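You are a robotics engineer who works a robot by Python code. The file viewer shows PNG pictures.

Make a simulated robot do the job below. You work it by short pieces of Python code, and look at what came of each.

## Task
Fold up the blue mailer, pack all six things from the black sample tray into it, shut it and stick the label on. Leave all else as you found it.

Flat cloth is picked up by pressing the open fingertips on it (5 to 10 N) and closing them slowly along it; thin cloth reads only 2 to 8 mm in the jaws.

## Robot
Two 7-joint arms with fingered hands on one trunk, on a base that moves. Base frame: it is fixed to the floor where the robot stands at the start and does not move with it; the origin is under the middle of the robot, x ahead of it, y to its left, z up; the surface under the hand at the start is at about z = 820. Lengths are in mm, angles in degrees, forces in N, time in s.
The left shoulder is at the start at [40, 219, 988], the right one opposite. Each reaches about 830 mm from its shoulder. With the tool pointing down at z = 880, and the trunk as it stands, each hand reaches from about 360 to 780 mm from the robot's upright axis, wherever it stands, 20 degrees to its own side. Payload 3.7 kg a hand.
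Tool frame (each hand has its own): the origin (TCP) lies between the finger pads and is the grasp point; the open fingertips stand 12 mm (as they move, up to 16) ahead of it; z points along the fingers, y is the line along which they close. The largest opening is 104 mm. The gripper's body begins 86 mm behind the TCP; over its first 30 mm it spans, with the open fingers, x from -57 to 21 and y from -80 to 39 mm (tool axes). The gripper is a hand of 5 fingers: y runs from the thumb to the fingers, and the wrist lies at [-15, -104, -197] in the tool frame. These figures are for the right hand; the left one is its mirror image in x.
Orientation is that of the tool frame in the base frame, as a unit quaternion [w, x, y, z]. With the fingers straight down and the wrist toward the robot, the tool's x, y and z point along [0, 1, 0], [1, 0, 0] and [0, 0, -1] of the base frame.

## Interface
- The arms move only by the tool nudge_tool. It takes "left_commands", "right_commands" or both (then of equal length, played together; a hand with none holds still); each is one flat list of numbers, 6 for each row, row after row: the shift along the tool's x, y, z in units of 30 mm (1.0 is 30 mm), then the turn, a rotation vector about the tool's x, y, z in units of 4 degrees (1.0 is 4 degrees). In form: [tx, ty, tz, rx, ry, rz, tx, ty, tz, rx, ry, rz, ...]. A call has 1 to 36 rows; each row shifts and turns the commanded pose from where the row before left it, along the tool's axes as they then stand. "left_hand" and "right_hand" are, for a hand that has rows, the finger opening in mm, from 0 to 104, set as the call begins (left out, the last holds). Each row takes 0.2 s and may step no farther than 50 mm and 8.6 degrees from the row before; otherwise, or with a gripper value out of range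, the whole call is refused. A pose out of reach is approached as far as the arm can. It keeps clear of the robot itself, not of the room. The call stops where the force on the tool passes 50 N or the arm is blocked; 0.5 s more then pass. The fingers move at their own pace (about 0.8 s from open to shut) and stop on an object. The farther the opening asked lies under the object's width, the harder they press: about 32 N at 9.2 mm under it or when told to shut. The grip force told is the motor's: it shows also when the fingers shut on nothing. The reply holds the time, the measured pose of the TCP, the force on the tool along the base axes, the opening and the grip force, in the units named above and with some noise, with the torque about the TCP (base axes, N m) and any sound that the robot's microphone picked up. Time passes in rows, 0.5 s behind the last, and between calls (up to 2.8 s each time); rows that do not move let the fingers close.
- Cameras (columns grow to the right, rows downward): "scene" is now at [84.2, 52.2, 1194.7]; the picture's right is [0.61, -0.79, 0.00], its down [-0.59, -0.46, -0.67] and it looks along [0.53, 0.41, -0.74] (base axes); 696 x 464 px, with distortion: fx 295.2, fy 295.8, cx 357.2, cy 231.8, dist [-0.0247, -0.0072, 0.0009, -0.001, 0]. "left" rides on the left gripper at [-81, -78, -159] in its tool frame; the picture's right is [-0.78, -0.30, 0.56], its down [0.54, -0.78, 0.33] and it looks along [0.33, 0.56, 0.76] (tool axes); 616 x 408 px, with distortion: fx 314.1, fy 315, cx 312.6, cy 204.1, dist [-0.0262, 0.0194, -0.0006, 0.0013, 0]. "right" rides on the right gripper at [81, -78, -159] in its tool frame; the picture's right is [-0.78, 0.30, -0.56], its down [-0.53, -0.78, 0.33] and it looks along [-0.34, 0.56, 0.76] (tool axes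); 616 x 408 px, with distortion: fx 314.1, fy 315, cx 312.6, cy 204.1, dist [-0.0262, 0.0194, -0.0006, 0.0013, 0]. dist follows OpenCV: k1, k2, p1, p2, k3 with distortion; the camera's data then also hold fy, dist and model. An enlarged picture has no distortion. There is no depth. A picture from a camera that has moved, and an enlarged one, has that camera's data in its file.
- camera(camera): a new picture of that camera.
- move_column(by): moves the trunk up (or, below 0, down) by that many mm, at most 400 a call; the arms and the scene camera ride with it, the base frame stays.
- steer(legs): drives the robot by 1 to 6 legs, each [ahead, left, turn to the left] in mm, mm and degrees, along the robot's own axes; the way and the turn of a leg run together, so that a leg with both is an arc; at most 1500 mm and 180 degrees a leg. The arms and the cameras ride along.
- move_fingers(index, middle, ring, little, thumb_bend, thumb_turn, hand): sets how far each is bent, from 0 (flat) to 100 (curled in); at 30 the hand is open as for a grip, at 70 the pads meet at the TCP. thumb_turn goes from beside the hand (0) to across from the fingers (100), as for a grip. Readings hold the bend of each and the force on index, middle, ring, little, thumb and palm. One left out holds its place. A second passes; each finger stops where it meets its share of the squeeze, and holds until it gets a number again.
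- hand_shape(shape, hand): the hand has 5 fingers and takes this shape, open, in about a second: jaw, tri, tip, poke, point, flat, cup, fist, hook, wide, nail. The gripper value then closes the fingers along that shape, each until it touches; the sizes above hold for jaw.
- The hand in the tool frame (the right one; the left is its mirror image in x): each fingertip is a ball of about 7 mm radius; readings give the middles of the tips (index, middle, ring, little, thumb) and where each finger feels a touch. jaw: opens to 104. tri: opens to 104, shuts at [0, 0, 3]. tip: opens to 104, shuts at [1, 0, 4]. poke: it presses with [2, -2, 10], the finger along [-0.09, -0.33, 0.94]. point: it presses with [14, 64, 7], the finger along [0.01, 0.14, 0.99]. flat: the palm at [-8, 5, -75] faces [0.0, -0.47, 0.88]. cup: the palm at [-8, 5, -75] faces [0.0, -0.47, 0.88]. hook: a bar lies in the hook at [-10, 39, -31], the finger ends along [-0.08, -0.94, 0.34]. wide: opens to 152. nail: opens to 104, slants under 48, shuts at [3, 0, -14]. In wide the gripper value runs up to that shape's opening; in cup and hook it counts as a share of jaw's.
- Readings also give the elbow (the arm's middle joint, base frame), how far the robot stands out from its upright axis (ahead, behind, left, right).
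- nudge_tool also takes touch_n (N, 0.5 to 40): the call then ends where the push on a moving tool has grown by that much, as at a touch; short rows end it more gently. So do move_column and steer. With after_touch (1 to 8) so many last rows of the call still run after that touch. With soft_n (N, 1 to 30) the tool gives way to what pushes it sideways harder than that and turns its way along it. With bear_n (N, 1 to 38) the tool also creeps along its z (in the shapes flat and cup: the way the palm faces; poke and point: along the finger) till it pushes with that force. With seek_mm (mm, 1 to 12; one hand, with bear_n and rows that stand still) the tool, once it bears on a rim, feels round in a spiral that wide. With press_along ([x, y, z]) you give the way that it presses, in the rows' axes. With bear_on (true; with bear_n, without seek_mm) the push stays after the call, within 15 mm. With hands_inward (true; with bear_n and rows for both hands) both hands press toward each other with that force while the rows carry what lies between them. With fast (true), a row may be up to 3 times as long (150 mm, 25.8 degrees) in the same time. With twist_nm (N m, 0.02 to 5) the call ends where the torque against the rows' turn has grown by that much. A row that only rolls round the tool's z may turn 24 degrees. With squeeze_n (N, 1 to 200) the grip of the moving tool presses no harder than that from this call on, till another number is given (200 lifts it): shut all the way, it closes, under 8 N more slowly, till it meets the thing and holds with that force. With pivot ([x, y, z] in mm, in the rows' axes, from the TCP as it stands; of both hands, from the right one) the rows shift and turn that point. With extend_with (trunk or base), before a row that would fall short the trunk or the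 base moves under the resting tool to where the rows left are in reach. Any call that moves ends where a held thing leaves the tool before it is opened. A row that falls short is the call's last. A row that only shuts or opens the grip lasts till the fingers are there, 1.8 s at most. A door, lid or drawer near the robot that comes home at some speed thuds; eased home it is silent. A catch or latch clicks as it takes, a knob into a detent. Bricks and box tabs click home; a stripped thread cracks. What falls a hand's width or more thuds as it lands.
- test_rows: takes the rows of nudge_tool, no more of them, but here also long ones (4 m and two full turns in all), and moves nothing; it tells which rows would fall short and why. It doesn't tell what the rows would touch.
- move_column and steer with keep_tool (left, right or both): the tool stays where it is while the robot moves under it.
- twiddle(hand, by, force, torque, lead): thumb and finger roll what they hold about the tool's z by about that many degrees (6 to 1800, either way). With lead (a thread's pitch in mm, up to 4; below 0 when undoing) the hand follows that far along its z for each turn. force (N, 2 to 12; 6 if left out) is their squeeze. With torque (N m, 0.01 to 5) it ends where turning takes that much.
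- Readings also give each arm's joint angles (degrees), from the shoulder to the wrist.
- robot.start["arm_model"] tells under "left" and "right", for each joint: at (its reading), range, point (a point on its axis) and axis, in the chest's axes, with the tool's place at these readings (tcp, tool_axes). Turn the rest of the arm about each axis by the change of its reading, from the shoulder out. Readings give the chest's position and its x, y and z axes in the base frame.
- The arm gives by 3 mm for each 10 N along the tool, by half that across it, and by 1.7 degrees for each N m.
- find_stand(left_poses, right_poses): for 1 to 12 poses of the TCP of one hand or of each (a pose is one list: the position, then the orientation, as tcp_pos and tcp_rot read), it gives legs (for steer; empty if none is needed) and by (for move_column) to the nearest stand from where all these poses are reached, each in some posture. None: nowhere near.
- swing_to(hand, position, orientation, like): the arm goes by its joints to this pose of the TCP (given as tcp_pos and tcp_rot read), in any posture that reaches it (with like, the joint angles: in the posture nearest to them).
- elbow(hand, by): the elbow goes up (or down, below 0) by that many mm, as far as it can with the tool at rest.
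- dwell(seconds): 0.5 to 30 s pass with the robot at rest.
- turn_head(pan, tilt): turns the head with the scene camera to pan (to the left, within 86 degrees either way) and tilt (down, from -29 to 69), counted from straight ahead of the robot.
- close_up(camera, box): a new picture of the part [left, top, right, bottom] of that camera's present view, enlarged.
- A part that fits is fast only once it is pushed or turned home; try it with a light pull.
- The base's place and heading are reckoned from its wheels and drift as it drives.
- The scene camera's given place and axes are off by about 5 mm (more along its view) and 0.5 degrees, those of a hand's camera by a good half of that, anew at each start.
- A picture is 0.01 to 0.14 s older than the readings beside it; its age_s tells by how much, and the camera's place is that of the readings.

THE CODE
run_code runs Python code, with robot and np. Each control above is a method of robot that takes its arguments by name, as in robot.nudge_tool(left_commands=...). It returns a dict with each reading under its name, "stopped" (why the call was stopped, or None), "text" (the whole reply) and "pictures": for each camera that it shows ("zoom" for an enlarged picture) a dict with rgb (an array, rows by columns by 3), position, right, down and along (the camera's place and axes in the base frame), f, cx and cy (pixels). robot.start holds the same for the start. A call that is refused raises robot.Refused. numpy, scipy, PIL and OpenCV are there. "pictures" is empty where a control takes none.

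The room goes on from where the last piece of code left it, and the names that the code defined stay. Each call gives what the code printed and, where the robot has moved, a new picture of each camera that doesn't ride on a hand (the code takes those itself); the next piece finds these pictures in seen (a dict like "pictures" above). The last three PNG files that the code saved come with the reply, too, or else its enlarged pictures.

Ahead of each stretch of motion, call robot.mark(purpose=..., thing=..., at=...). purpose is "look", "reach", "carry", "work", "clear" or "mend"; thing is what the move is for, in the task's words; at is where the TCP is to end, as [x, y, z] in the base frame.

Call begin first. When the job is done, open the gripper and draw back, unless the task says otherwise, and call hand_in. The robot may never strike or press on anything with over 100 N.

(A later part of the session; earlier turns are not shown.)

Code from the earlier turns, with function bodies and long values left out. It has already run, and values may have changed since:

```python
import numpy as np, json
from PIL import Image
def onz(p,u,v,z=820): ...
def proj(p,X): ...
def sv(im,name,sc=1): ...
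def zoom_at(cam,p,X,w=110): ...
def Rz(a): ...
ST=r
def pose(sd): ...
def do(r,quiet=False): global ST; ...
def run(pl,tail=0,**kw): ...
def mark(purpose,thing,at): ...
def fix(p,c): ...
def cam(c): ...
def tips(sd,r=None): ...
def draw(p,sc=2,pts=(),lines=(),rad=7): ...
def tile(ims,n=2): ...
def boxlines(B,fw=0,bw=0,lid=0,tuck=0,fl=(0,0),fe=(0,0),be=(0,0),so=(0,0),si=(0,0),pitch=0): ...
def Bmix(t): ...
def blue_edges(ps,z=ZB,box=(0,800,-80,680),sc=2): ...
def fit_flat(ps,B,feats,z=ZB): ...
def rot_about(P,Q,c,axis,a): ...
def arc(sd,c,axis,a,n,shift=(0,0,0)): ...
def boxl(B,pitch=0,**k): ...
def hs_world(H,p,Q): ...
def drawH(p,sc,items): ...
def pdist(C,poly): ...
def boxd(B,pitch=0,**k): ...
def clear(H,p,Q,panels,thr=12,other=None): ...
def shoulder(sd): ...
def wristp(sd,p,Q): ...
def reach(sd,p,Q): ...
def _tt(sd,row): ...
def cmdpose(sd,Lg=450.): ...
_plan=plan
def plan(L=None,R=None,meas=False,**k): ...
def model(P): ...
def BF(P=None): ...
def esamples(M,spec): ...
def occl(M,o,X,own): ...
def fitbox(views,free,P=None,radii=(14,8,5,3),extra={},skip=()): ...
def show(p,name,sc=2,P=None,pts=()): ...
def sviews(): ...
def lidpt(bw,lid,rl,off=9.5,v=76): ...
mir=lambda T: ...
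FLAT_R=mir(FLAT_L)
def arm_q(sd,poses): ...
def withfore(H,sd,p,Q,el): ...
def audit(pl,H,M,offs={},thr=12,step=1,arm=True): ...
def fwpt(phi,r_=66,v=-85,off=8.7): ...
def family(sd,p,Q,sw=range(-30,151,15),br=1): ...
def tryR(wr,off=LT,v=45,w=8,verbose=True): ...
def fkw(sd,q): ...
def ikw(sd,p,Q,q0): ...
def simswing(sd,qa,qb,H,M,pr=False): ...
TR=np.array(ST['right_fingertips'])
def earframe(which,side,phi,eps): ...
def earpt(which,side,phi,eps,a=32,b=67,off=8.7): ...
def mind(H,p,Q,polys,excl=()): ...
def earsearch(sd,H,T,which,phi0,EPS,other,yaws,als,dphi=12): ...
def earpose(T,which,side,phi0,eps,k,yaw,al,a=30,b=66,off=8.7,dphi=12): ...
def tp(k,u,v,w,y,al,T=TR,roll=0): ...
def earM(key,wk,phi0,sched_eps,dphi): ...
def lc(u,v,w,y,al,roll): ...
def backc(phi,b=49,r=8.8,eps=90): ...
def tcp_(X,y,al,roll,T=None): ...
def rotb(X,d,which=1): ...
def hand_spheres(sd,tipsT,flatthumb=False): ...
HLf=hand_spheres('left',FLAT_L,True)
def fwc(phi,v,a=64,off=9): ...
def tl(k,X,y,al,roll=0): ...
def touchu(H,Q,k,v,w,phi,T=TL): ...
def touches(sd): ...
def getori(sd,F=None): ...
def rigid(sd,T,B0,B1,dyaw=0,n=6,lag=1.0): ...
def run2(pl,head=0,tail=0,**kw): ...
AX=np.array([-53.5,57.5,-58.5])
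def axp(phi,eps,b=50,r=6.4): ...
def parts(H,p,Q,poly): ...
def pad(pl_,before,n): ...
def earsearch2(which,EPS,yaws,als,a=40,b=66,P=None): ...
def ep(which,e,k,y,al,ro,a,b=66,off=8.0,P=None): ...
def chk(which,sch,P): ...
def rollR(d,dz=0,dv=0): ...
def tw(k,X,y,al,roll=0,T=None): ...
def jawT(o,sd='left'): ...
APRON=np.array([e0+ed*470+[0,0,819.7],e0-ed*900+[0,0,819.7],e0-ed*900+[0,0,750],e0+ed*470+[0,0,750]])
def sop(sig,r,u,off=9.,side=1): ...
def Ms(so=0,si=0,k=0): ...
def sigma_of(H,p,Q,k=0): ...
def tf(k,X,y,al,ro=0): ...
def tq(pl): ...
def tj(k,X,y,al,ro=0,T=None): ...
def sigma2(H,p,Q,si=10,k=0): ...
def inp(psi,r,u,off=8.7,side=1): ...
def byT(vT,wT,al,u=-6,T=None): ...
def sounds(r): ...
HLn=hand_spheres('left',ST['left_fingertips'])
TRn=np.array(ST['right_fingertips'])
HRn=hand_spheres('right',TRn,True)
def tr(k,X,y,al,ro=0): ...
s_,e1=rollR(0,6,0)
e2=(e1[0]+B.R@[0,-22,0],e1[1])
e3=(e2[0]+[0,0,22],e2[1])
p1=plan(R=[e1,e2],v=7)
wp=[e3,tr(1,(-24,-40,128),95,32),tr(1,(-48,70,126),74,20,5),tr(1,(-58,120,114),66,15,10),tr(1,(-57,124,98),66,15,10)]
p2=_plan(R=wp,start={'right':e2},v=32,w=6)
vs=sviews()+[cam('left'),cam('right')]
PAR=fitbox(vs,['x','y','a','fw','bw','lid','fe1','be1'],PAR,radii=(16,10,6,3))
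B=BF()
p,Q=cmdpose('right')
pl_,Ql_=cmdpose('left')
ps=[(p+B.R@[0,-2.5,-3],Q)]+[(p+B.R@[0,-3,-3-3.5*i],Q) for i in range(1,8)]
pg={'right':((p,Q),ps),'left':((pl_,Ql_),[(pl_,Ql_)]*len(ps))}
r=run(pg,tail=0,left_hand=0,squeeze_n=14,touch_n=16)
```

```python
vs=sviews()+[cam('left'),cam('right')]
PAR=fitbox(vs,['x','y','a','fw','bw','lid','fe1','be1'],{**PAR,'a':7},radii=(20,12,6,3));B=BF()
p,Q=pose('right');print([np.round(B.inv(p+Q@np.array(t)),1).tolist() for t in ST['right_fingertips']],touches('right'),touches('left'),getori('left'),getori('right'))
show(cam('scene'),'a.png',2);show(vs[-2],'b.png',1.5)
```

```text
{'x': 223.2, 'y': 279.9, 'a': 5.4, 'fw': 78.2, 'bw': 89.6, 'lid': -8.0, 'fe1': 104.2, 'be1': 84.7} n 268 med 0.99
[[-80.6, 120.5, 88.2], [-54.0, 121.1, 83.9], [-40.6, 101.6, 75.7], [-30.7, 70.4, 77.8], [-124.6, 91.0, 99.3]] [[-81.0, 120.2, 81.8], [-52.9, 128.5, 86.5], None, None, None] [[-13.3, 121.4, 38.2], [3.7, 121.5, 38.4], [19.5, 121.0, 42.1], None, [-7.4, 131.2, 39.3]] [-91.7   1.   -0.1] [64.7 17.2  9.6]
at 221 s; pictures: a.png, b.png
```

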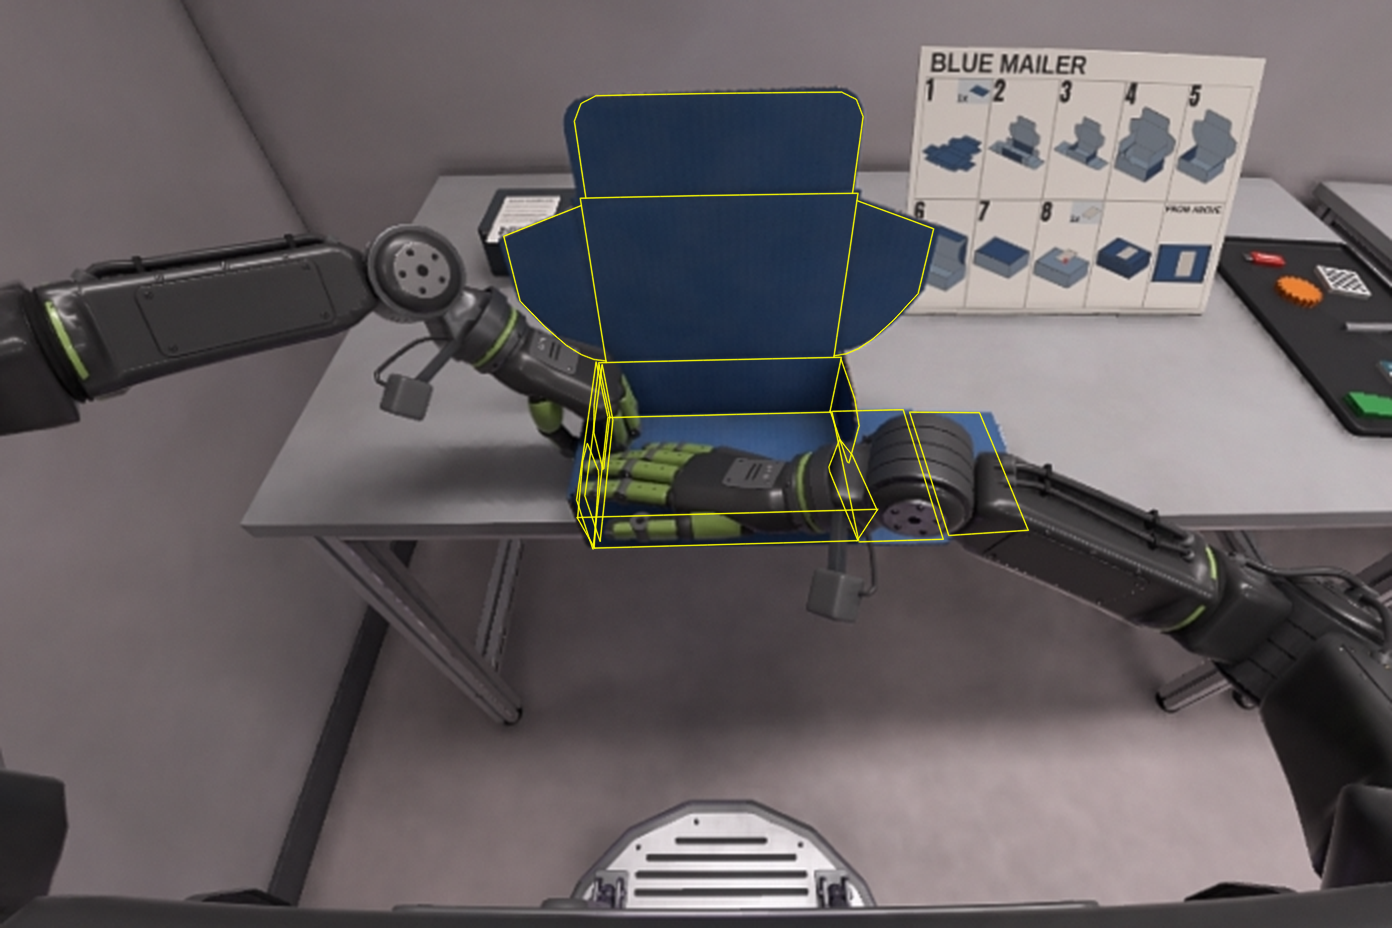

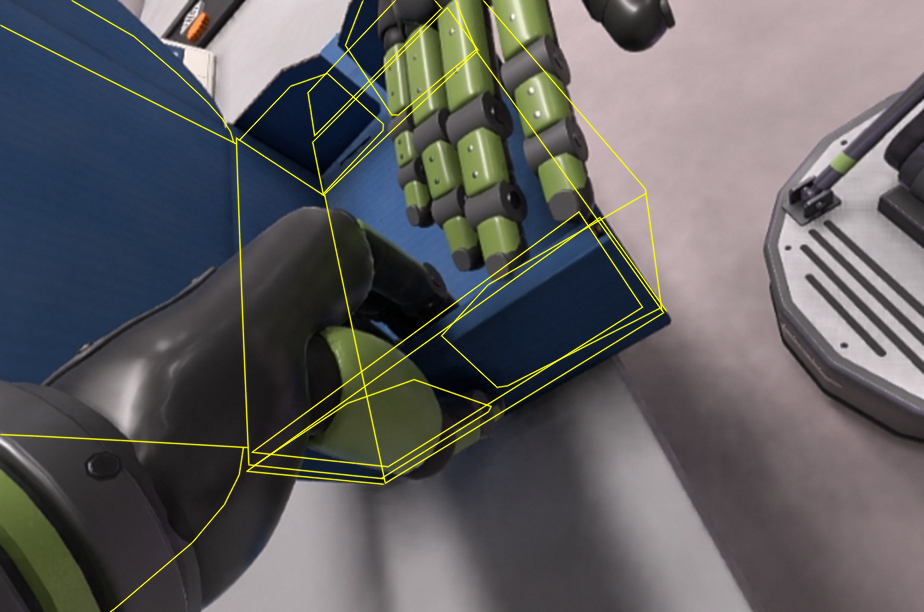

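```python
PAR.update(x=220.1,y=277.9,a=3.9,fw=91,bw=89,lid=-2);B=BF()
wp=[tr(1,(-56,119,97),66,15,12),tr(1,(-53,126,99),66,15,17)]
mark('mend','top of the left side wall',wp[-1][0])
r=run(plan(R=wp,v=14),tail=1)
print(sounds(r),touches('left'))
vs=sviews()+[cam('left'),cam('right')]
PAR=fitbox(vs,['x','y','a','bw','lid','fe1','be1'],PAR,radii=(12,6,3));B=BF()
p,Q=pose('right');print([np.round(B.inv(p+Q@np.array(t)),1).tolist() for t in ST['right_fingertips']],touches('left'))
zl=zoom_at('left',vs[-2],B.p(-53,126,88),40);zs=zoom_at('scene',cam('scene'),B.p(-60,122,85),40)
ln=[[B.p(-80,v,85),B.p(0,v,85)] for v in(121,131)]
for z,n_ in((zl,'a.png'),(zs,'b.png')): sv(draw(z,1.5,[p+Q@np.array(ST['right_fingertips'][1])],ln),n_)
```

```text
t 221.8 stopped: None
  l [204.6, 405.5, 860.0] F [-0.6, 0.3, 3.6] open 11.3 ff [5.1, 3.2, 1.0, 0.5, 10.4, 0.0] q [94, 46, -106, 96, 123, -51, -55]
  r [102.9, 315.7, 877.2] F [0.0, -0.7, 0.6] open 0.2 ff [0.1, 0.0, 0.0, 0.1, 0.0, 0.0] q [50, 35, -61, 122, 69, -55, 15]
  # right joints allow a turn about the tool's z of: [140.0, -190.0]
[] [[-11.8, 123.2, 36.9], [3.5, 123.3, 37.5], [19.7, 122.2, 40.5], [35.6, 122.1, 53.0], [-7.1, 132.0, 38.2]]
{'x': 218.3, 'y': 278.6, 'a': 3.3, 'bw': 86.5, 'lid': -4.4, 'fe1': 86.8, 'be1': 88.3} n 354 med 0.63
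[[-75.7, 121.4, 106.6], [-53.1, 123.1, 97.0], [-36.2, 106.7, 93.0], [-24.8, 75.9, 93.0], [-115.7, 92.0, 127.3]] [[-11.2, 122.3, 36.9], [4.1, 122.5, 37.5], [20.3, 121.5, 40.5], [36.2, 121.6, 53.0], [-6.6, 131.1, 38.2]]
at 222 s; pictures: scene, a.png, b.png
```

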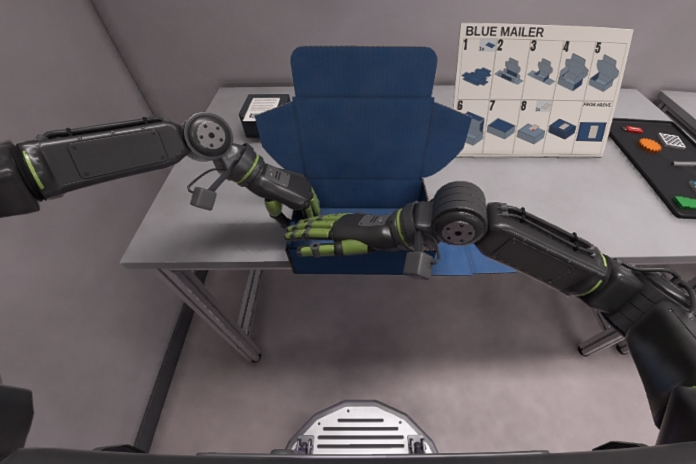

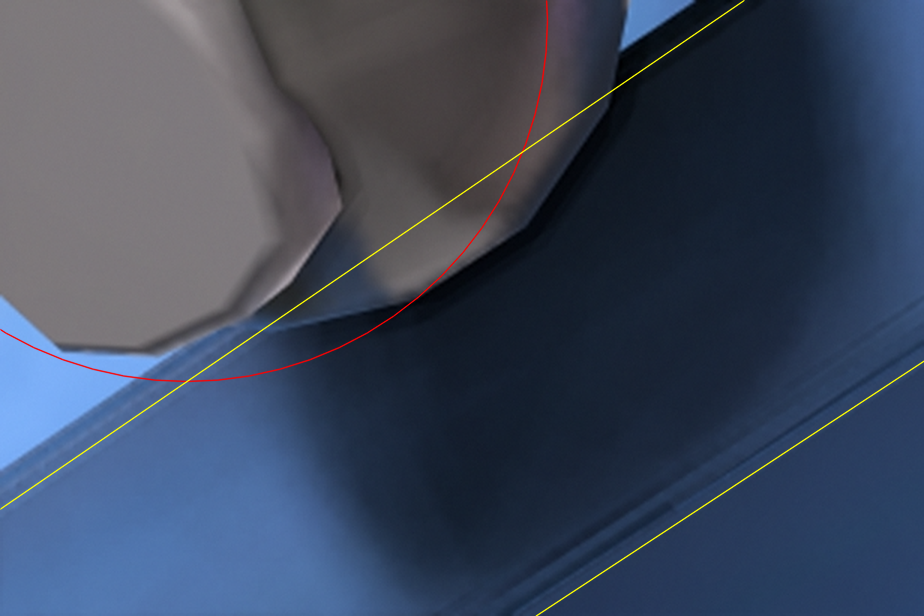

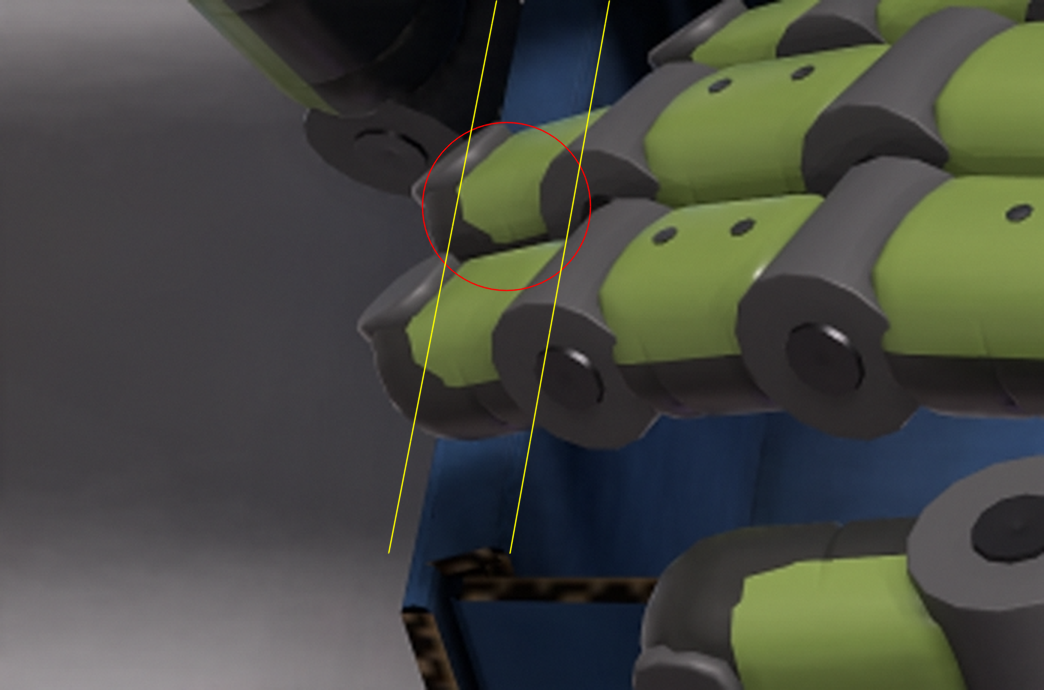

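```python
p,Q=cmdpose('right');print(B.inv(p+Q@np.array(ST['right_fingertips'][1])))
ps=[(p+B.R@[0,2.3,-2.5],Q)]+[(p+B.R@[0,2.3-0.45*min(i,6),-2.5-3.0*i],Q) for i in range(1,9)]
mark('work','top of the left side wall',ps[-1][0])
r=run({'right':((p,Q),ps)},tail=0,touch_n=18)
print(sounds(r),r['left_finger_force'],touches('left'),touches('right'))
p,Q=pose('right');print([np.round(B.inv(p+Q@np.array(t)),1).tolist() for t in ST['right_fingertips']])
sv(zoom_at('scene',cam('scene'),B.p(-70,122,80),35)['rgb'],'c.png',1.4)
```

```text
[-52.35080548 124.30680352  96.64248614]
t 224.1 stopped: None
  l [204.5, 405.5, 860.3] F [-0.6, 1.3, 4.9] open 9.8 ff [4.7, 3.0, 1.3, 0.4, 10.6, 0.0] q [94, 46, -106, 96, 123, -51, -56]
  r [103.8, 319.7, 857.0] F [-0.9, -1.2, 9.8] open 0.2 ff [1.9, 7.5, 0.1, 0.0, 0.0, 0.0] q [46, 35, -62, 120, 67, -51, 11]
  # right joints allow a turn about the tool's z of: [140.0, -190.0]
[] 13.9 [[-11.7, 121.9, 37.2], [4.4, 123.5, 38.4], [20.4, 121.6, 41.3], [35.5, 121.6, 52.1], [-6.5, 131.4, 36.8]] [[-76.6, 125.5, 87.8], [-51.3, 125.2, 86.0], None, None, None]
[[-75.5, 125.1, 93.3], [-51.9, 129.8, 90.4], [-36.3, 109.9, 76.6], [-24.8, 79.2, 76.0], [-116.6, 93.8, 108.5]]
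at 224 s; pictures: scene, c.png
```

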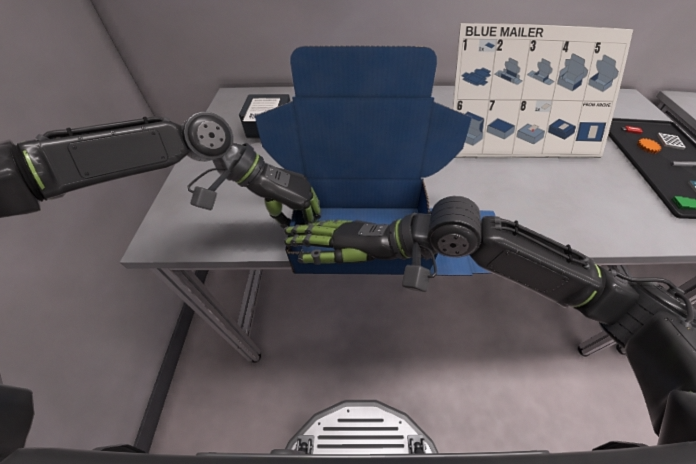

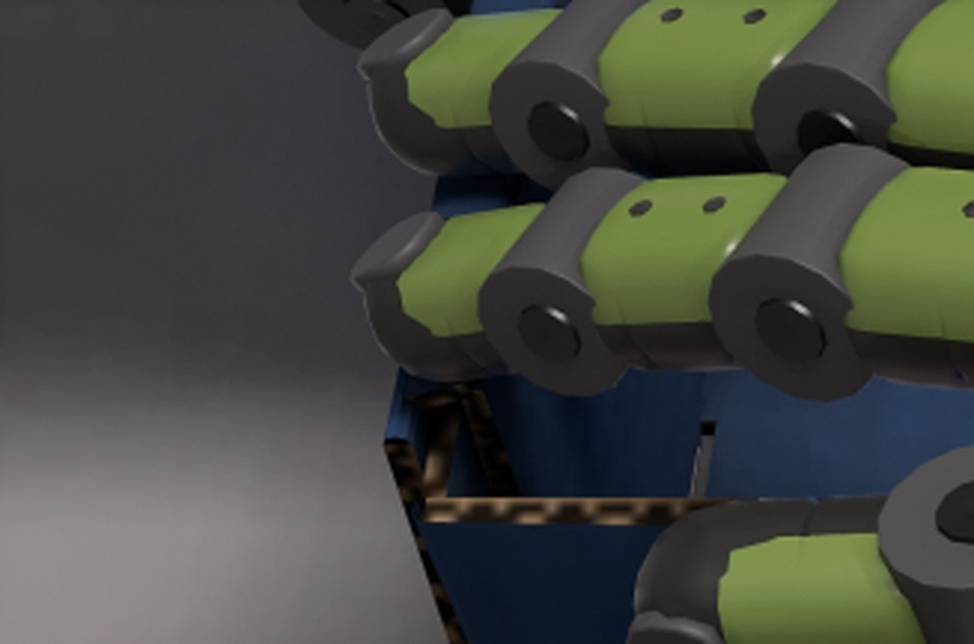

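```python
p,Q=cmdpose('right');pl_,Ql_=cmdpose('left')
ps=[(p+B.R@[0,-0.2*i,-3.0*i],Q) for i in range(1,7)]
pls=[(pl_+[0,0,-0.4*i],Ql_) for i in range(1,7)]
r=run({'right':((p,Q),ps),'left':((pl_,Ql_),pls)},tail=0,touch_n=16)
print(sounds(r),r['left_finger_force'],touches('left'),touches('right'))
p,Q=pose('right');print([np.round(B.inv(p+Q@np.array(t)),1).tolist() for t in ST['right_fingertips']])
sv(zoom_at('scene',cam('scene'),B.p(-70,122,80),35)['rgb'],'c.png',1.4)
```

```text
t 225.8 stopped: None
  l [205.0, 404.1, 860.4] F [0.7, 1.9, 7.1] open 9.8 ff [5.0, 3.1, 1.3, 0.5, 11.5, 0.1] q [94, 46, -106, 96, 123, -50, -56]
  r [104.9, 321.1, 848.4] F [-0.3, 1.9, 24.3] open 0.2 ff [6.5, 17.3, 0.0, 0.0, 0.1, 0.0] q [44, 36, -62, 120, 66, -46, 8]
  # left joints allow a turn about the tool's z of: [140.0, -30.0]
  # right joints allow a turn about the tool's z of: [140.0, -190.0]
[] 13.6 [[-12.4, 121.2, 37.4], [5.5, 120.9, 38.6], [21.0, 119.6, 41.8], [35.8, 119.7, 53.7], [-5.9, 130.3, 38.6]] [[-76.2, 124.5, 84.7], [-51.9, 126.5, 84.7], None, None, None]
[[-76.2, 125.2, 89.9], [-51.6, 128.8, 88.2], [-36.8, 109.6, 73.3], [-25.1, 79.0, 71.8], [-118.1, 91.9, 101.6]]
at 226 s; pictures: scene, c.png
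```

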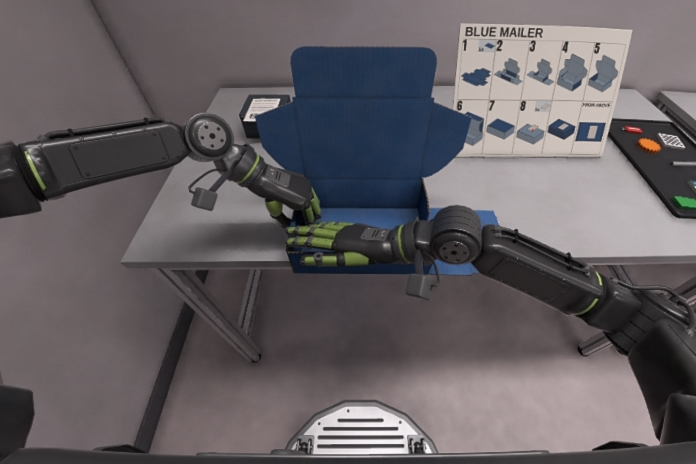

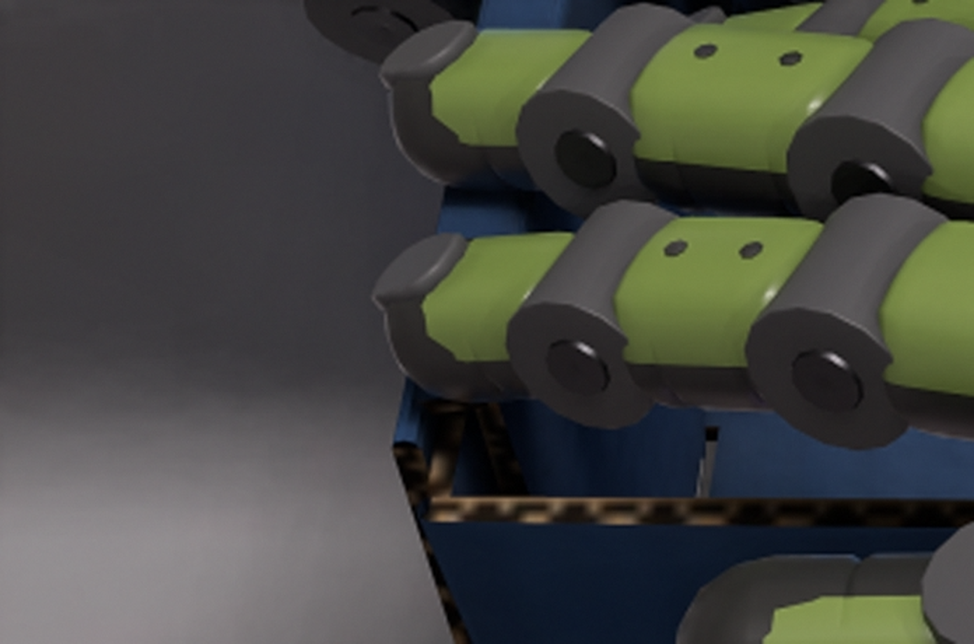

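```python
print(r['text']);print([k for k in r])
s=cam('scene')
sv(zoom_at('scene',s,B.p(-35,120,2),22)['rgb'],'a.png',1.4)
sv(cam('left')['rgb'],'b.png',1.5)
sv(cam('right')['rgb'],'c.png',1.5)
```

```text
clock: 225.8
left_tcp_pos: [205.0, 404.1, 860.4]
left_tcp_rot: [0.009, 0.999, 0.031, 0.001]
left_wrist_force: [0.7, 1.9, 7.1]
left_moment: [0.05, 0.05, -0.05]
left_grip_width: 9.8
left_finger_force: 13.6
left_shape: wide
left_bend: [69.0, 68.0, 68.0, 69.0, 67.0, 100.0]
left_finger forces: [5.0, 3.1, 1.3, 0.5, 11.5, 0.1]
left_fingertips: [[-6.3, 10.4, 2.4], [10.6, 10.5, 3.3], [26.5, 11.2, -1.4], [41.8, 11.9, -11.9], [-0.4, -8.7, 2.0]]
left_touch: [[-6.5, 4.7, 3.1], [11.4, 5.1, 1.9], [26.9, 6.5, -1.2], [41.7, 6.7, -13.1], [0.0, -4.3, 1.7]]
left_joint angles: [94.1, 46.1, -106.2, 95.8, 123.1, -50.5, -55.7]
left_elbow: [0.1, 701.4, 1125.2]
right_tcp_pos: [104.9, 321.1, 848.4]
right_tcp_rot: [-0.104, 0.176, 0.96, 0.194]
right_wrist_force: [-0.3, 1.9, 24.3]
right_moment: [1.81, -1.22, 0.18]
right_grip_width: 0.2
right_finger_force: 0.0
right_shape: flat
right_bend: [0.0, 0.0, 1.0, 0.0, 32.0, 0.0]
right_finger forces: [6.5, 17.3, 0.0, 0.0, 0.1, 0.0]
right_fingertips: [[12.2, 99.3, -27.6], [-9.1, 112.3, -27.2], [-33.1, 97.5, -23.3], [-54.7, 76.3, -35.9], [41.3, 57.4, -47.5]]
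right_touch: [[10.5, 97.0, -23.2], [-10.6, 109.1, -25.0], -, -, -]
right_joint angles: [44.1, 36.2, -62.0, 119.8, 66.4, -46.4, 7.8]
right_elbow: [9.9, -125.3, 925.0]
left joints allow a turn about the tool's z of: [140.0, -30.0]
right joints allow a turn about the tool's z of: [140.0, -190.0]
trunk travel left (down, up): [-348.0, 123.0]
robot x, y, heading: [-247.1, 251.8, 3.5]
stands out: [529.0, 376.0, 508.0, 465.0]
chest position: [-246.9, 252.0, 1110.0]
chest axes: [[0.998, 0.0636, 0.001], [-0.0636, 0.998, -0.0002], [-0.001, 0.0002, 1.0]]
head pan, tilt: [-0.1, 52.0]
['stopped', 'text', 'clock', 'left_tcp_pos', 'left_tcp_rot', 'left_wrist_force', 'left_moment', 'left_grip_width', 'left_finger_force', 'left_shape', 'left_bend', 'left_finger forces', 'left_fingertips', 'left_touch', 'left_joint angles', 'left_elbow', 'right_tcp_pos', 'right_tcp_rot', 'right_wrist_force', 'right_moment', 'right_grip_width', 'right_finger_force', 'right_shape', 'right_bend', 'right_finger forces', 'right_fingertips', 'right_touch', 'right_joint angles', 'right_elbow', "left joints allow a turn about the tool's z of", "right joints allow a turn about the tool's z of", 'trunk travel left (down, up)', 'robot x, y, heading', 'stands out', 'chest position', 'chest axes', 'head pan, tilt', 'pictures']
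at 226 s; pictures: a.png, b.png, c.png
```

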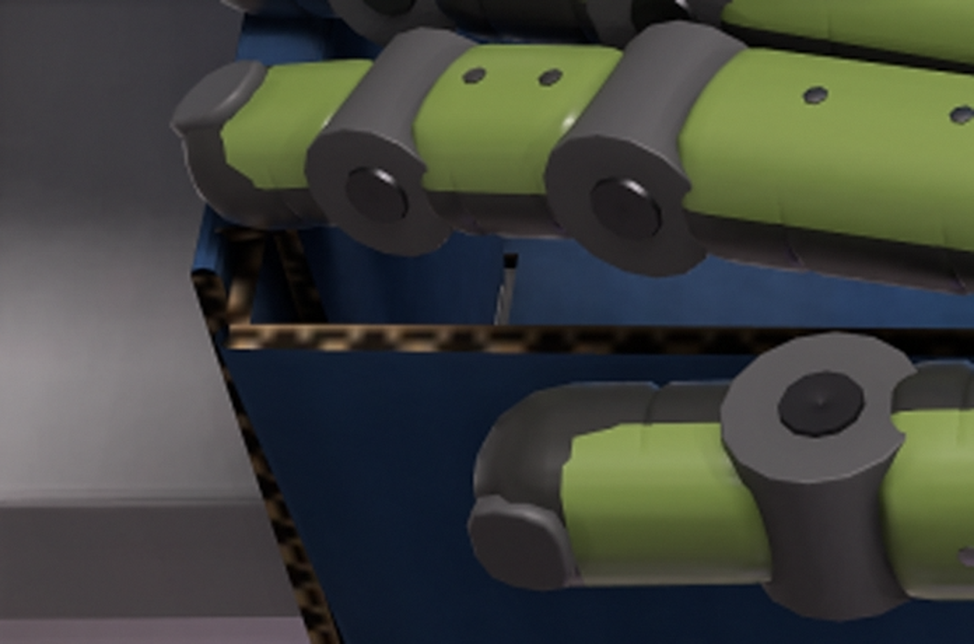

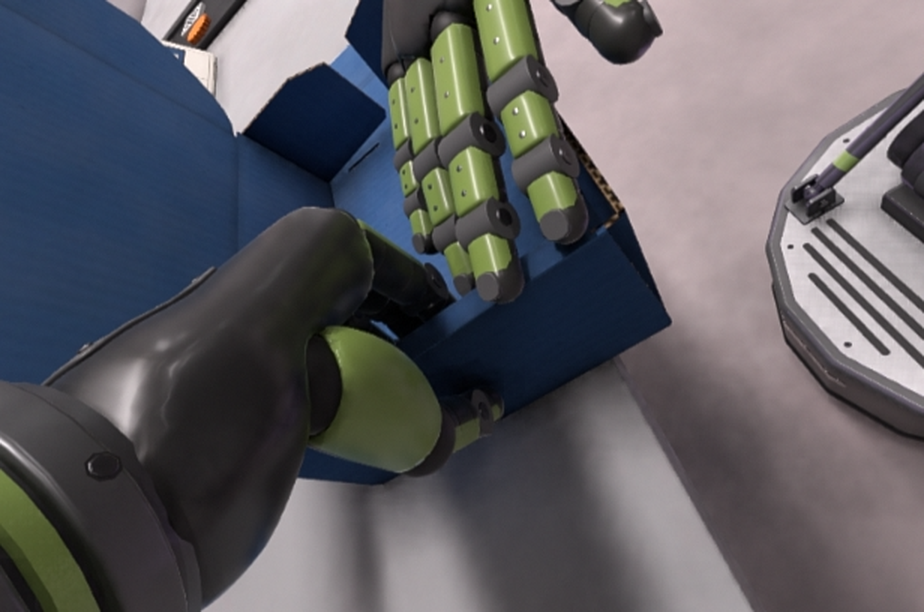

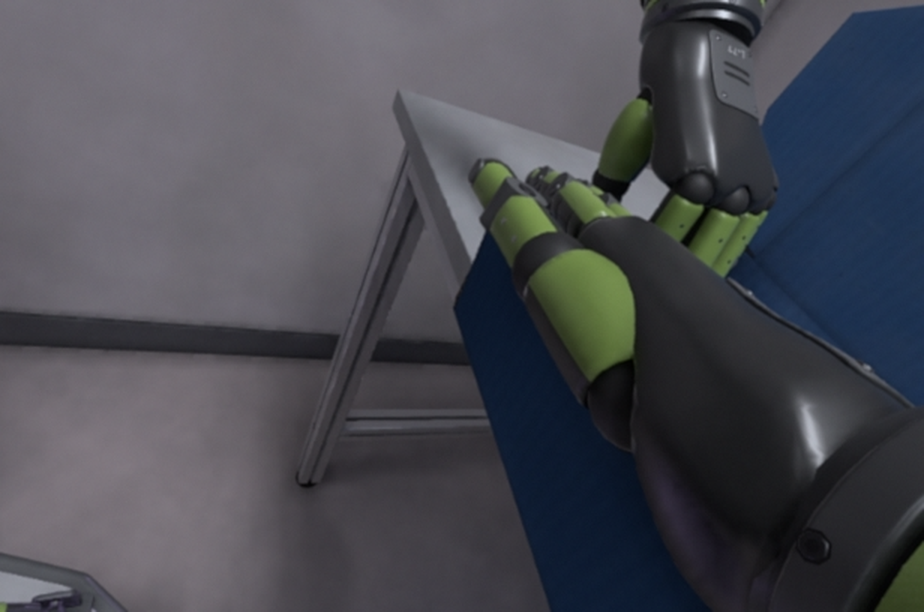

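```python
s=cam('scene')
z=zoom_at('scene',s,B.p(-35,120,2),22);print(z['f'],z['rgb'].shape)
uv=proj(z,B.p(-35,120,2))[0];print(uv)
im=z['rgb'];x0,y0=335,160
crop=im[y0:y0+90,x0:x0+60].astype(float);crop=np.clip(crop*2.0,0,255).astype(np.uint8)
sv(np.array(Image.fromarray(crop).resize((600,900),Image.BICUBIC)),'a.png')
for u_ in(355,360,365,370): print(u_,np.round(B.inv(onz(z,u_,195,822.2)),1))
```

```text
4022.0 (460, 696, 3)
[359.00159683 234.49774011]
355 [-28.1 121.4   2.2]
360 [-28.1 120.6   2.2]
365 [-28.1 119.9   2.2]
370 [-28.1 119.2   2.2]
at 226 s; pictures: a.png
```

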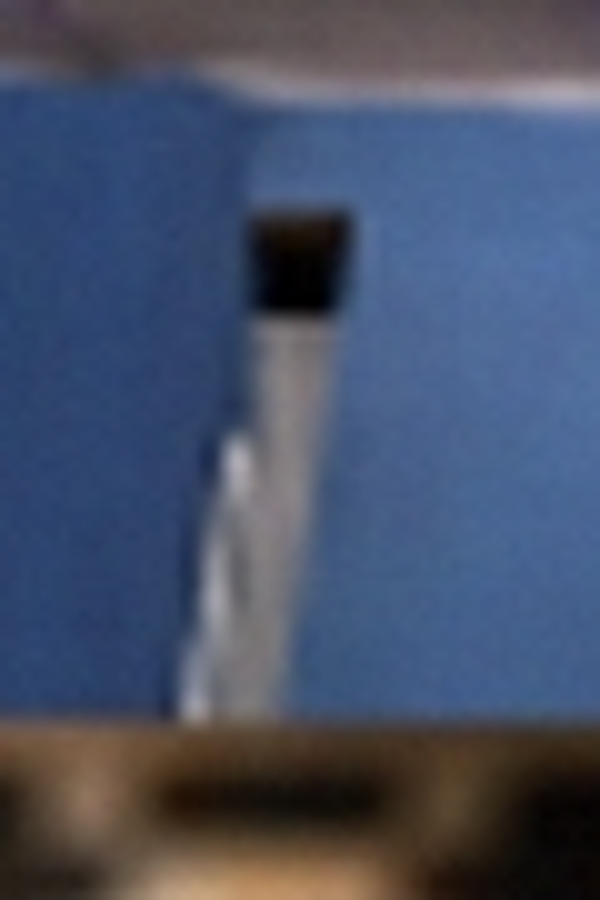

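```python
s=cam('scene');pl_c=cam('left')
def bright(z,g=1.8,sc=1.4,name='a.png'): sv(np.clip(z['rgb'].astype(float)*g,0,255).astype(np.uint8),name,sc)
bright(zoom_at('scene',s,B.p(-82,125,82),20),name='a.png')
bright(zoom_at('scene',s,B.p(70,122,70),30),name='b.png')
bright(zoom_at('left',pl_c,B.p(-80,125,80),45),name='c.png')
```

```text
at 226 s; pictures: a.png, b.png, c.png
```

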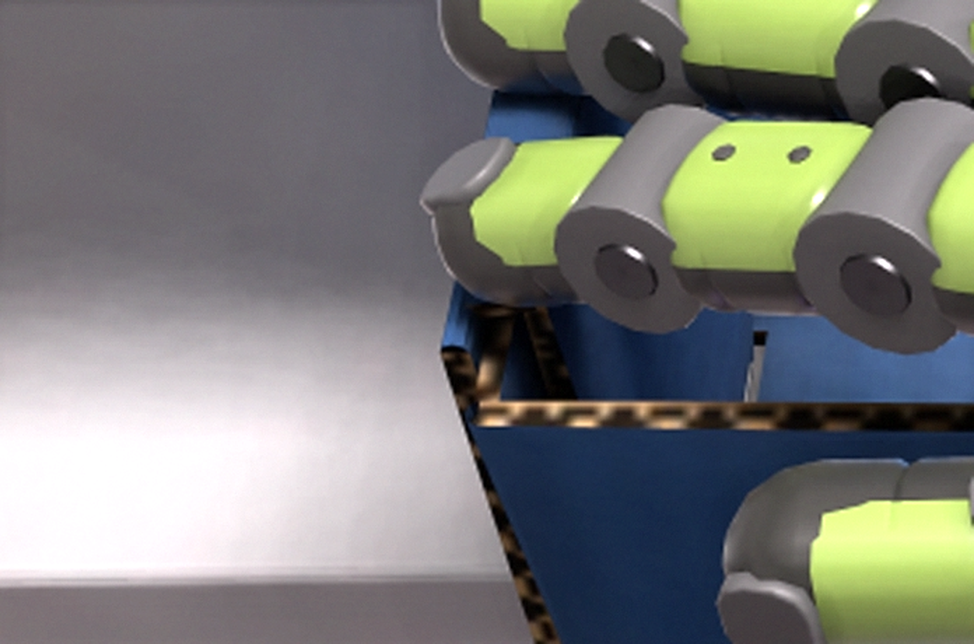

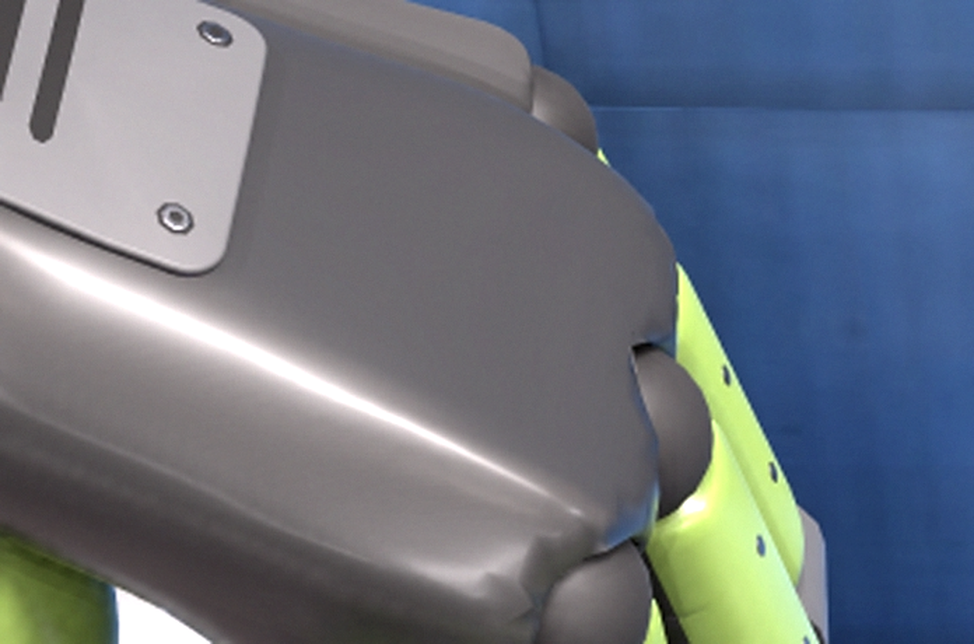

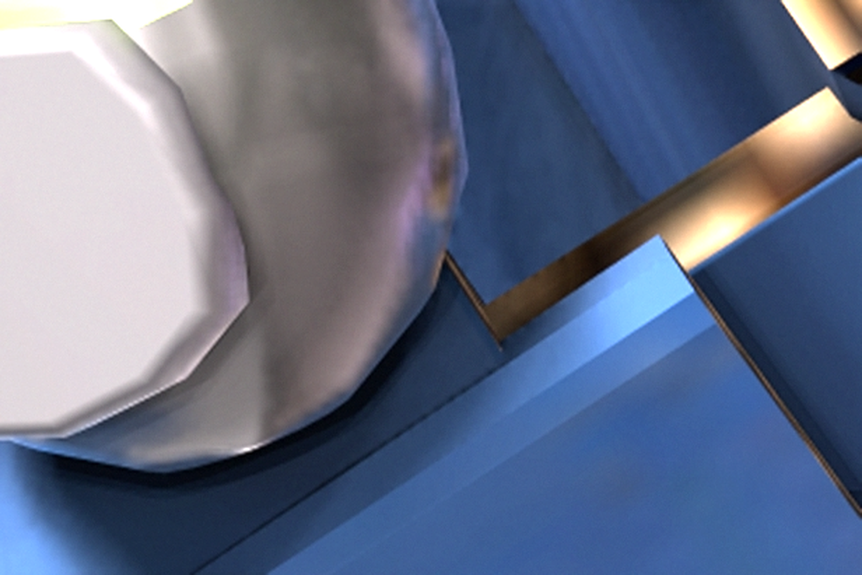

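```python
p,Q=cmdpose('right');pl_,Ql_=cmdpose('left')
ps=[(p+B.R@[0,-0.9*i,-2.0*i],Q) for i in range(1,6)]
pls=[(pl_,Ql_) for i in range(1,6)]
r=run({'right':((p,Q),ps),'left':((pl_,Ql_),pls)},tail=1,touch_n=13,left_hand=0,squeeze_n=9)
print(sounds(r),r['left_finger_force'],touches('left'),touches('right'))
s=cam('scene')
bright(zoom_at('scene',s,B.p(-82,125,82),20),name='a.png')
```

```text
t 227.5 stopped: None
  l [204.5, 403.8, 860.1] F [0.5, 1.8, 5.3] open 9.9 ff [2.4, 1.5, 0.4, 0.8, 6.7, 0.1] q [94, 46, -106, 96, 123, -50, -56]
  r [105.7, 320.0, 846.3] F [-0.1, 6.6, 32.9] open 0.2 ff [11.1, 22.2, 0.0, 0.0, 0.1, 0.1] q [43, 37, -62, 120, 67, -44, 6]
  # left joints allow a turn about the tool's z of: [140.0, -30.0]
  # right joints allow a turn about the tool's z of: [140.0, -190.0]
  # heard: click, click
['heard: click, click'] 9.2 [[-11.5, 120.5, 35.7], [5.7, 120.6, 36.8], None, [36.8, 119.8, 51.8], [-6.0, 129.4, 38.1]] [[-76.3, 123.0, 84.6], [-52.1, 125.4, 84.1], None, None, None]
at 228 s; pictures: scene, a.png
```

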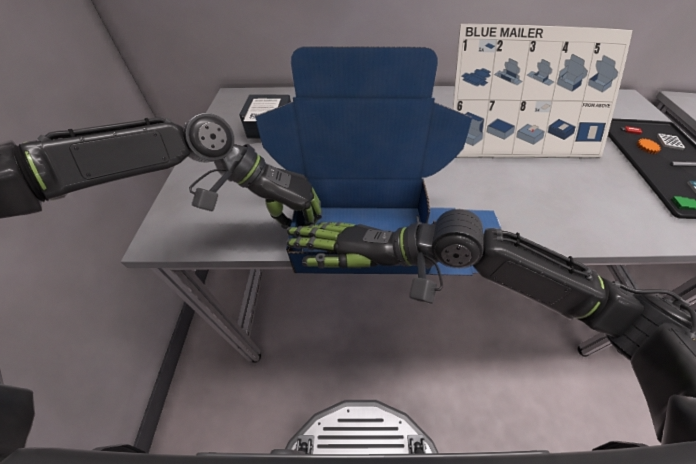

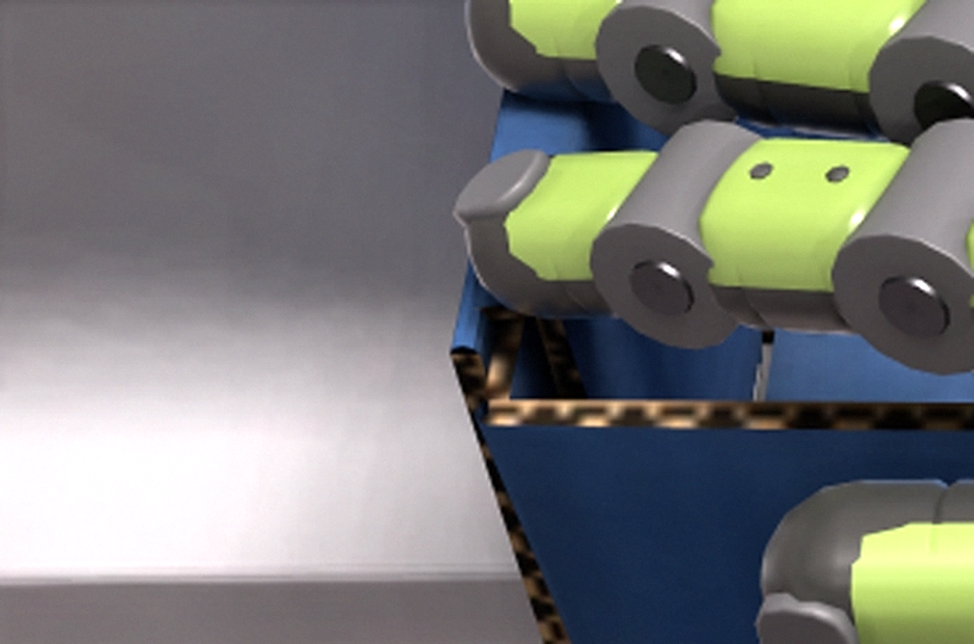

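```python
PAR.update(x=218.3,y=277.4,a=3.3,fw=84.5,bw=86.5,lid=-3,fe1=87,be1=88);B=BF()
TRn=np.array(FLAT_R,float);HRn=hand_spheres('right',TRn,True)
pl_,Ql_=cmdpose('left');g=B.p(0,125,0)
def rotabout(p,Q,c,d,dz=0): return (c+Rz(d)@(p-c)+[0,0,dz],Rz(d)@Q)
endL=rotabout(pl_,Ql_,g,-2.6,2.5)
o=g+Rz(-2.3)@(B.p(0,0,0)-g);B0=B;P0=dict(PAR);PAR.update(x=o[0],y=o[1],a=1.0);B=BF();print(PAR['x'],PAR['y'],np.round([B.inv(x) for x in APRON]))
p,Q=cmdpose('right')
wa=[(p+[0,0,48],Q),tr(1,(-66,40,135),68,14,8),tr(1,(-84,-130,125),72,12,0),tr(2,(-98,-255,80),72,12),tr(2,(-106,-305,20),72,12),tr(2,(-102,-310,-12),72,12)]
wb=[tr(2,(-92,-300,-30),72,12),tr(2,(-68,-274,-33),72,12)]
wc=[tr(2,sop(s,r,u,off,-1),72+dy,12+da) for s,r,u,off,dy,da in[(8,148,-67,23,0,1),(20,148,-61,15,1,4),(33,148,-50,10,4,7),(46,146,-34,9,8,10),(58,146,-18,9,12,11)]]
pa=plan(R=wa,v=36,w=6);pb=_plan(R=wb,start={'right':wa[-1]},v=20);pc_=_plan(R=wc,start={'right':wb[-1]},v=14,w=5)
audit(pa,{'left':HLn,'right':HRn},Ms(0,0,1),{'right':TRn[2]},thr=12)
audit(pb,{'right':HRn},Ms(0,0,1),{'right':TRn[2]},thr=12,arm=False)
print([(sigma2(HRn,*x,5,1),clear(HRn,*x,{'apron':APRON},8)) for x in pc_['right'][1]])
allp={'right':(pa['right'][0],pa['right'][1]+pb['right'][1]+pc_['right'][1])};print(len(allp['right'][1]),tq(allp))
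print(np.round([np.r_[a[0],a[1]] for a in arm_q('right',allp['right'][1])][::3]).astype(int))
```

```text
213.28604743471453 277.21176518220466 [[ -76.  475.   -0.]
 [   8. -893.   -0.]
 [   8. -893.  -70.]
 [ -76.  475.  -70.]]
0  r [-35 102  55] r347 fw:index 4; fe0:middle -0; so0:middle 1; si0:middle -5; other ring-index 6 |
1  r [-35 102  86] r337 fe0:middle 4; so0:middle 4; si0:middle -1; other ring-index 5 |
2  r [-39  81 114] r313 other ring-index 15 |
3  r [-45  48 129] r292  |
4  r [-49  14 134] r277  |
5  r [-52 -20 134] r272  |
6  r [-56 -54 133] r272  |
7  r [-59 -88 131] r275  |
8  r [ -62 -123  129] r283  |
9  r [ -66 -157  126] r294  |
10  r [ -75 -190  116] r305  |
11  r [ -87 -221  101] r317  |
12  r [ -97 -250   83] r333  |
13  r [-102 -278   61] r355  |
14  r [-106 -300   33] r378  |
15  r [-105 -309    4] r396  |
16  r [-102 -310  -12] r405  |
right [  42.   98.  -83.  105.  154.  -44. -111.]
0  r [ -94 -302  -28] r412  |
1  r [ -81 -289  -32] r412  |
2  r [ -68 -274  -33] r411 si1:ring 6 |
[(None, ''), ((np.float64(0.0), 'ring', [-78, -301, 3]), ''), ((np.float64(5.0), 'ring', [-75, -296, 14]), ''), ((np.float64(10.0), 'ring', [-73, -295, 30]), ''), ((np.float64(15.0), 'ring', [-70, -293, 44]), ''), ((np.float64(21.0), 'middle', [-83, -270, 56]), ''), ((np.float64(27.0), 'middle', [-80, -266, 69]), ''), ((np.float64(32.0), 'middle', [-71, -244, 71]), ''), ((np.float64(37.0), 'middle', [-65, -237, 82]), ''), ((np.float64(43.0), 'middle', [-60, -229, 91]), ''), ((np.float64(48.0), 'middle', [-54, -222, 101]), ''), ((np.float64(53.0), 'middle', [-48, -213, 109]), ''), ((np.float64(57.0), 'middle', [-42, -206, 116]), ''), ((np.float64(59.0), 'middle', [-40, -202, 119]), '')]
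34 every row is in reach
[[  46   36  -63  119   67  -51   10    0]
 [  52   46  -57  131   72  -57   14    0]
 [  47   69  -50  135   90  -50   -8    0]
 [  41   92  -50  130  119  -42  -47    0]
 [  43  105  -69  122  144  -43  -86    0]
 [  43  100  -82  107  153  -45 -108    0]
 [  42   92  -83  103  151  -41 -107    0]
 [  44   91  -81  105  147  -41 -101    0]
 [  47   94  -78  106  149  -46  -99    0]
 [  50   92  -74  106  149  -52  -95    0]
 [  53   87  -71  102  148  -57  -91    0]
 [  57   81  -70   99  145  -62  -87    0]]
at 228 s; pictures: scene
```

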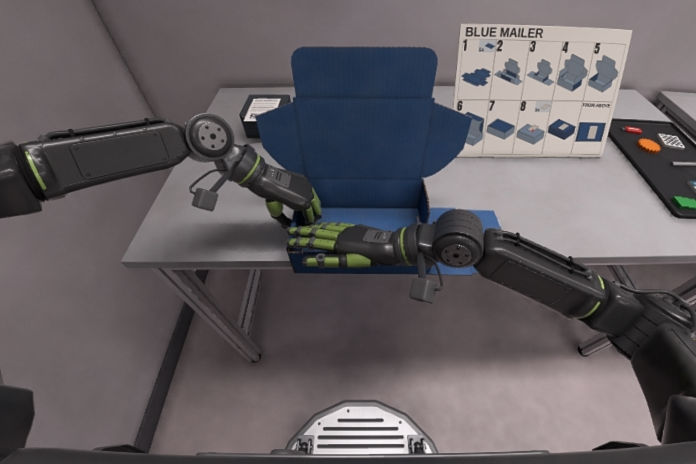

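```python
PAR=P0;B=BF()
p,Q=cmdpose('right')
wa=[(p+[0,0,48],Q),tr(1,(-66,40,135),68,14,8),tr(1,(-84,-130,125),72,12,0),tr(2,(-98,-255,80),72,12),tr(2,(-106,-305,20),72,12),tr(2,(-102,-310,-12),72,12)]
pa=plan(R=wa,v=36,w=6)['right'];n=len(pa[1])
pl_,Ql_=cmdpose('left')
wl=[(pl_+[0,0,62],Ql_),(B.p(-18,122,125),B.r(-80,-8))]
pL=plan(L=wl,v=22,w=4)['left']
pl={'right':pa,'left':pad(pL,4,n)}
HL22=hand_spheres('left',jawT(22))
audit(pl,{'left':HL22,'right':HRn},Ms(0,0,1)|{k:model(PAR)[k] for k in('so0','si0')},{'right':TRn[2]},thr=4,step=2,arm=False)
print(clear(HLf,*wl[-1],model(PAR),20),tq(pl))
mark('reach','right side wall of the mailer',wa[-1][0])
r=run(pl,left_hand=22,squeeze_n=200);print(sounds(r))
if not r['stopped']:
    r=do(robot.hand_shape(shape='flat',hand='left'))
vs=sviews()+[cam('left'),cam('right')]
PAR=fitbox(vs,['x','y','a','fw','bw','lid','fe1','be1'],PAR,radii=(12,6,3));B=BF()
show(cam('scene'),'a.png',2);show(vs[-2],'b.png',1.5)
```

```text
0  r [-36 104  55] r347 fw:index 2; fe0:middle -2; so0:middle -1; si0:middle -7; other ring-index 8 | l [ -6 129  36] r441 si0:index 1; other index-ring 8 |
2  r [-40  83 114] r318 other ring-index 15 | l [ -6 129  36] r441 si0:index 1; other index-ring 15 |
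4  r [-49  17 134] r290  | l [ -6 129  45] r440 si0:index 1 |
6  r [-56 -52 133] r288  | l [ -6 129  83] r437 si0:index 1 |
8  r [ -62 -121  129] r302  | l [ -8 128 110] r430  |
10  r [ -75 -189  116] r325  | l [-16 123 123] r418  |
12  r [ -97 -250   84] r354  | l [-18 122 125] r415  |
14  r [-105 -300   33] r399  | l [-18 122 125] r415  |
16  r [-102 -310  -12] r425  | l [-18 122 125] r415  |
 every row is in reach
t 232.9 stopped: None
  l [192.8, 399.1, 943.5] F [-0.2, -0.6, 0.1] open 20.8 ff [0.0, 0.0, 0.0, 0.1, 0.0, 0.0] q [110, 44, -108, 103, 117, -57, -30]
  r [78.3, -119.4, 764.3] F [-0.2, 0.0, 0.6] open 95.9 ff [0.0, 0.1, 0.1, 0.0, 0.0, 0.0] q [32, 95, -71, 100, 153, -48, -110]
  # left joints allow a turn about the tool's z of: [150.0, -200.0]
  # right joints allow a turn about the tool's z of: [80.0, -130.0]
[]
t 233.8 stopped: None
  l [192.9, 398.6, 943.6] F [0.1, -0.7, 0.5] open 96.1 ff [0.0, 0.1, 0.0, 0.0, 0.1, 0.1] q [110, 44, -108, 103, 117, -57, -30]
  r [78.3, -119.8, 764.1] F [0.3, 0.4, 0.1] open 95.9 ff [0.0, 0.0, 0.0, 0.1, 0.0, 0.0] q [32, 95, -71, 100, 153, -48, -110]
{'x': 228.9, 'y': 273.0, 'a': 6.9, 'fw': 84.5, 'bw': 87.9, 'lid': -5.4, 'fe1': 84.9, 'be1': 86.9} n 597 med 0.77
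at 234 s; pictures: scene, a.png, b.png
```

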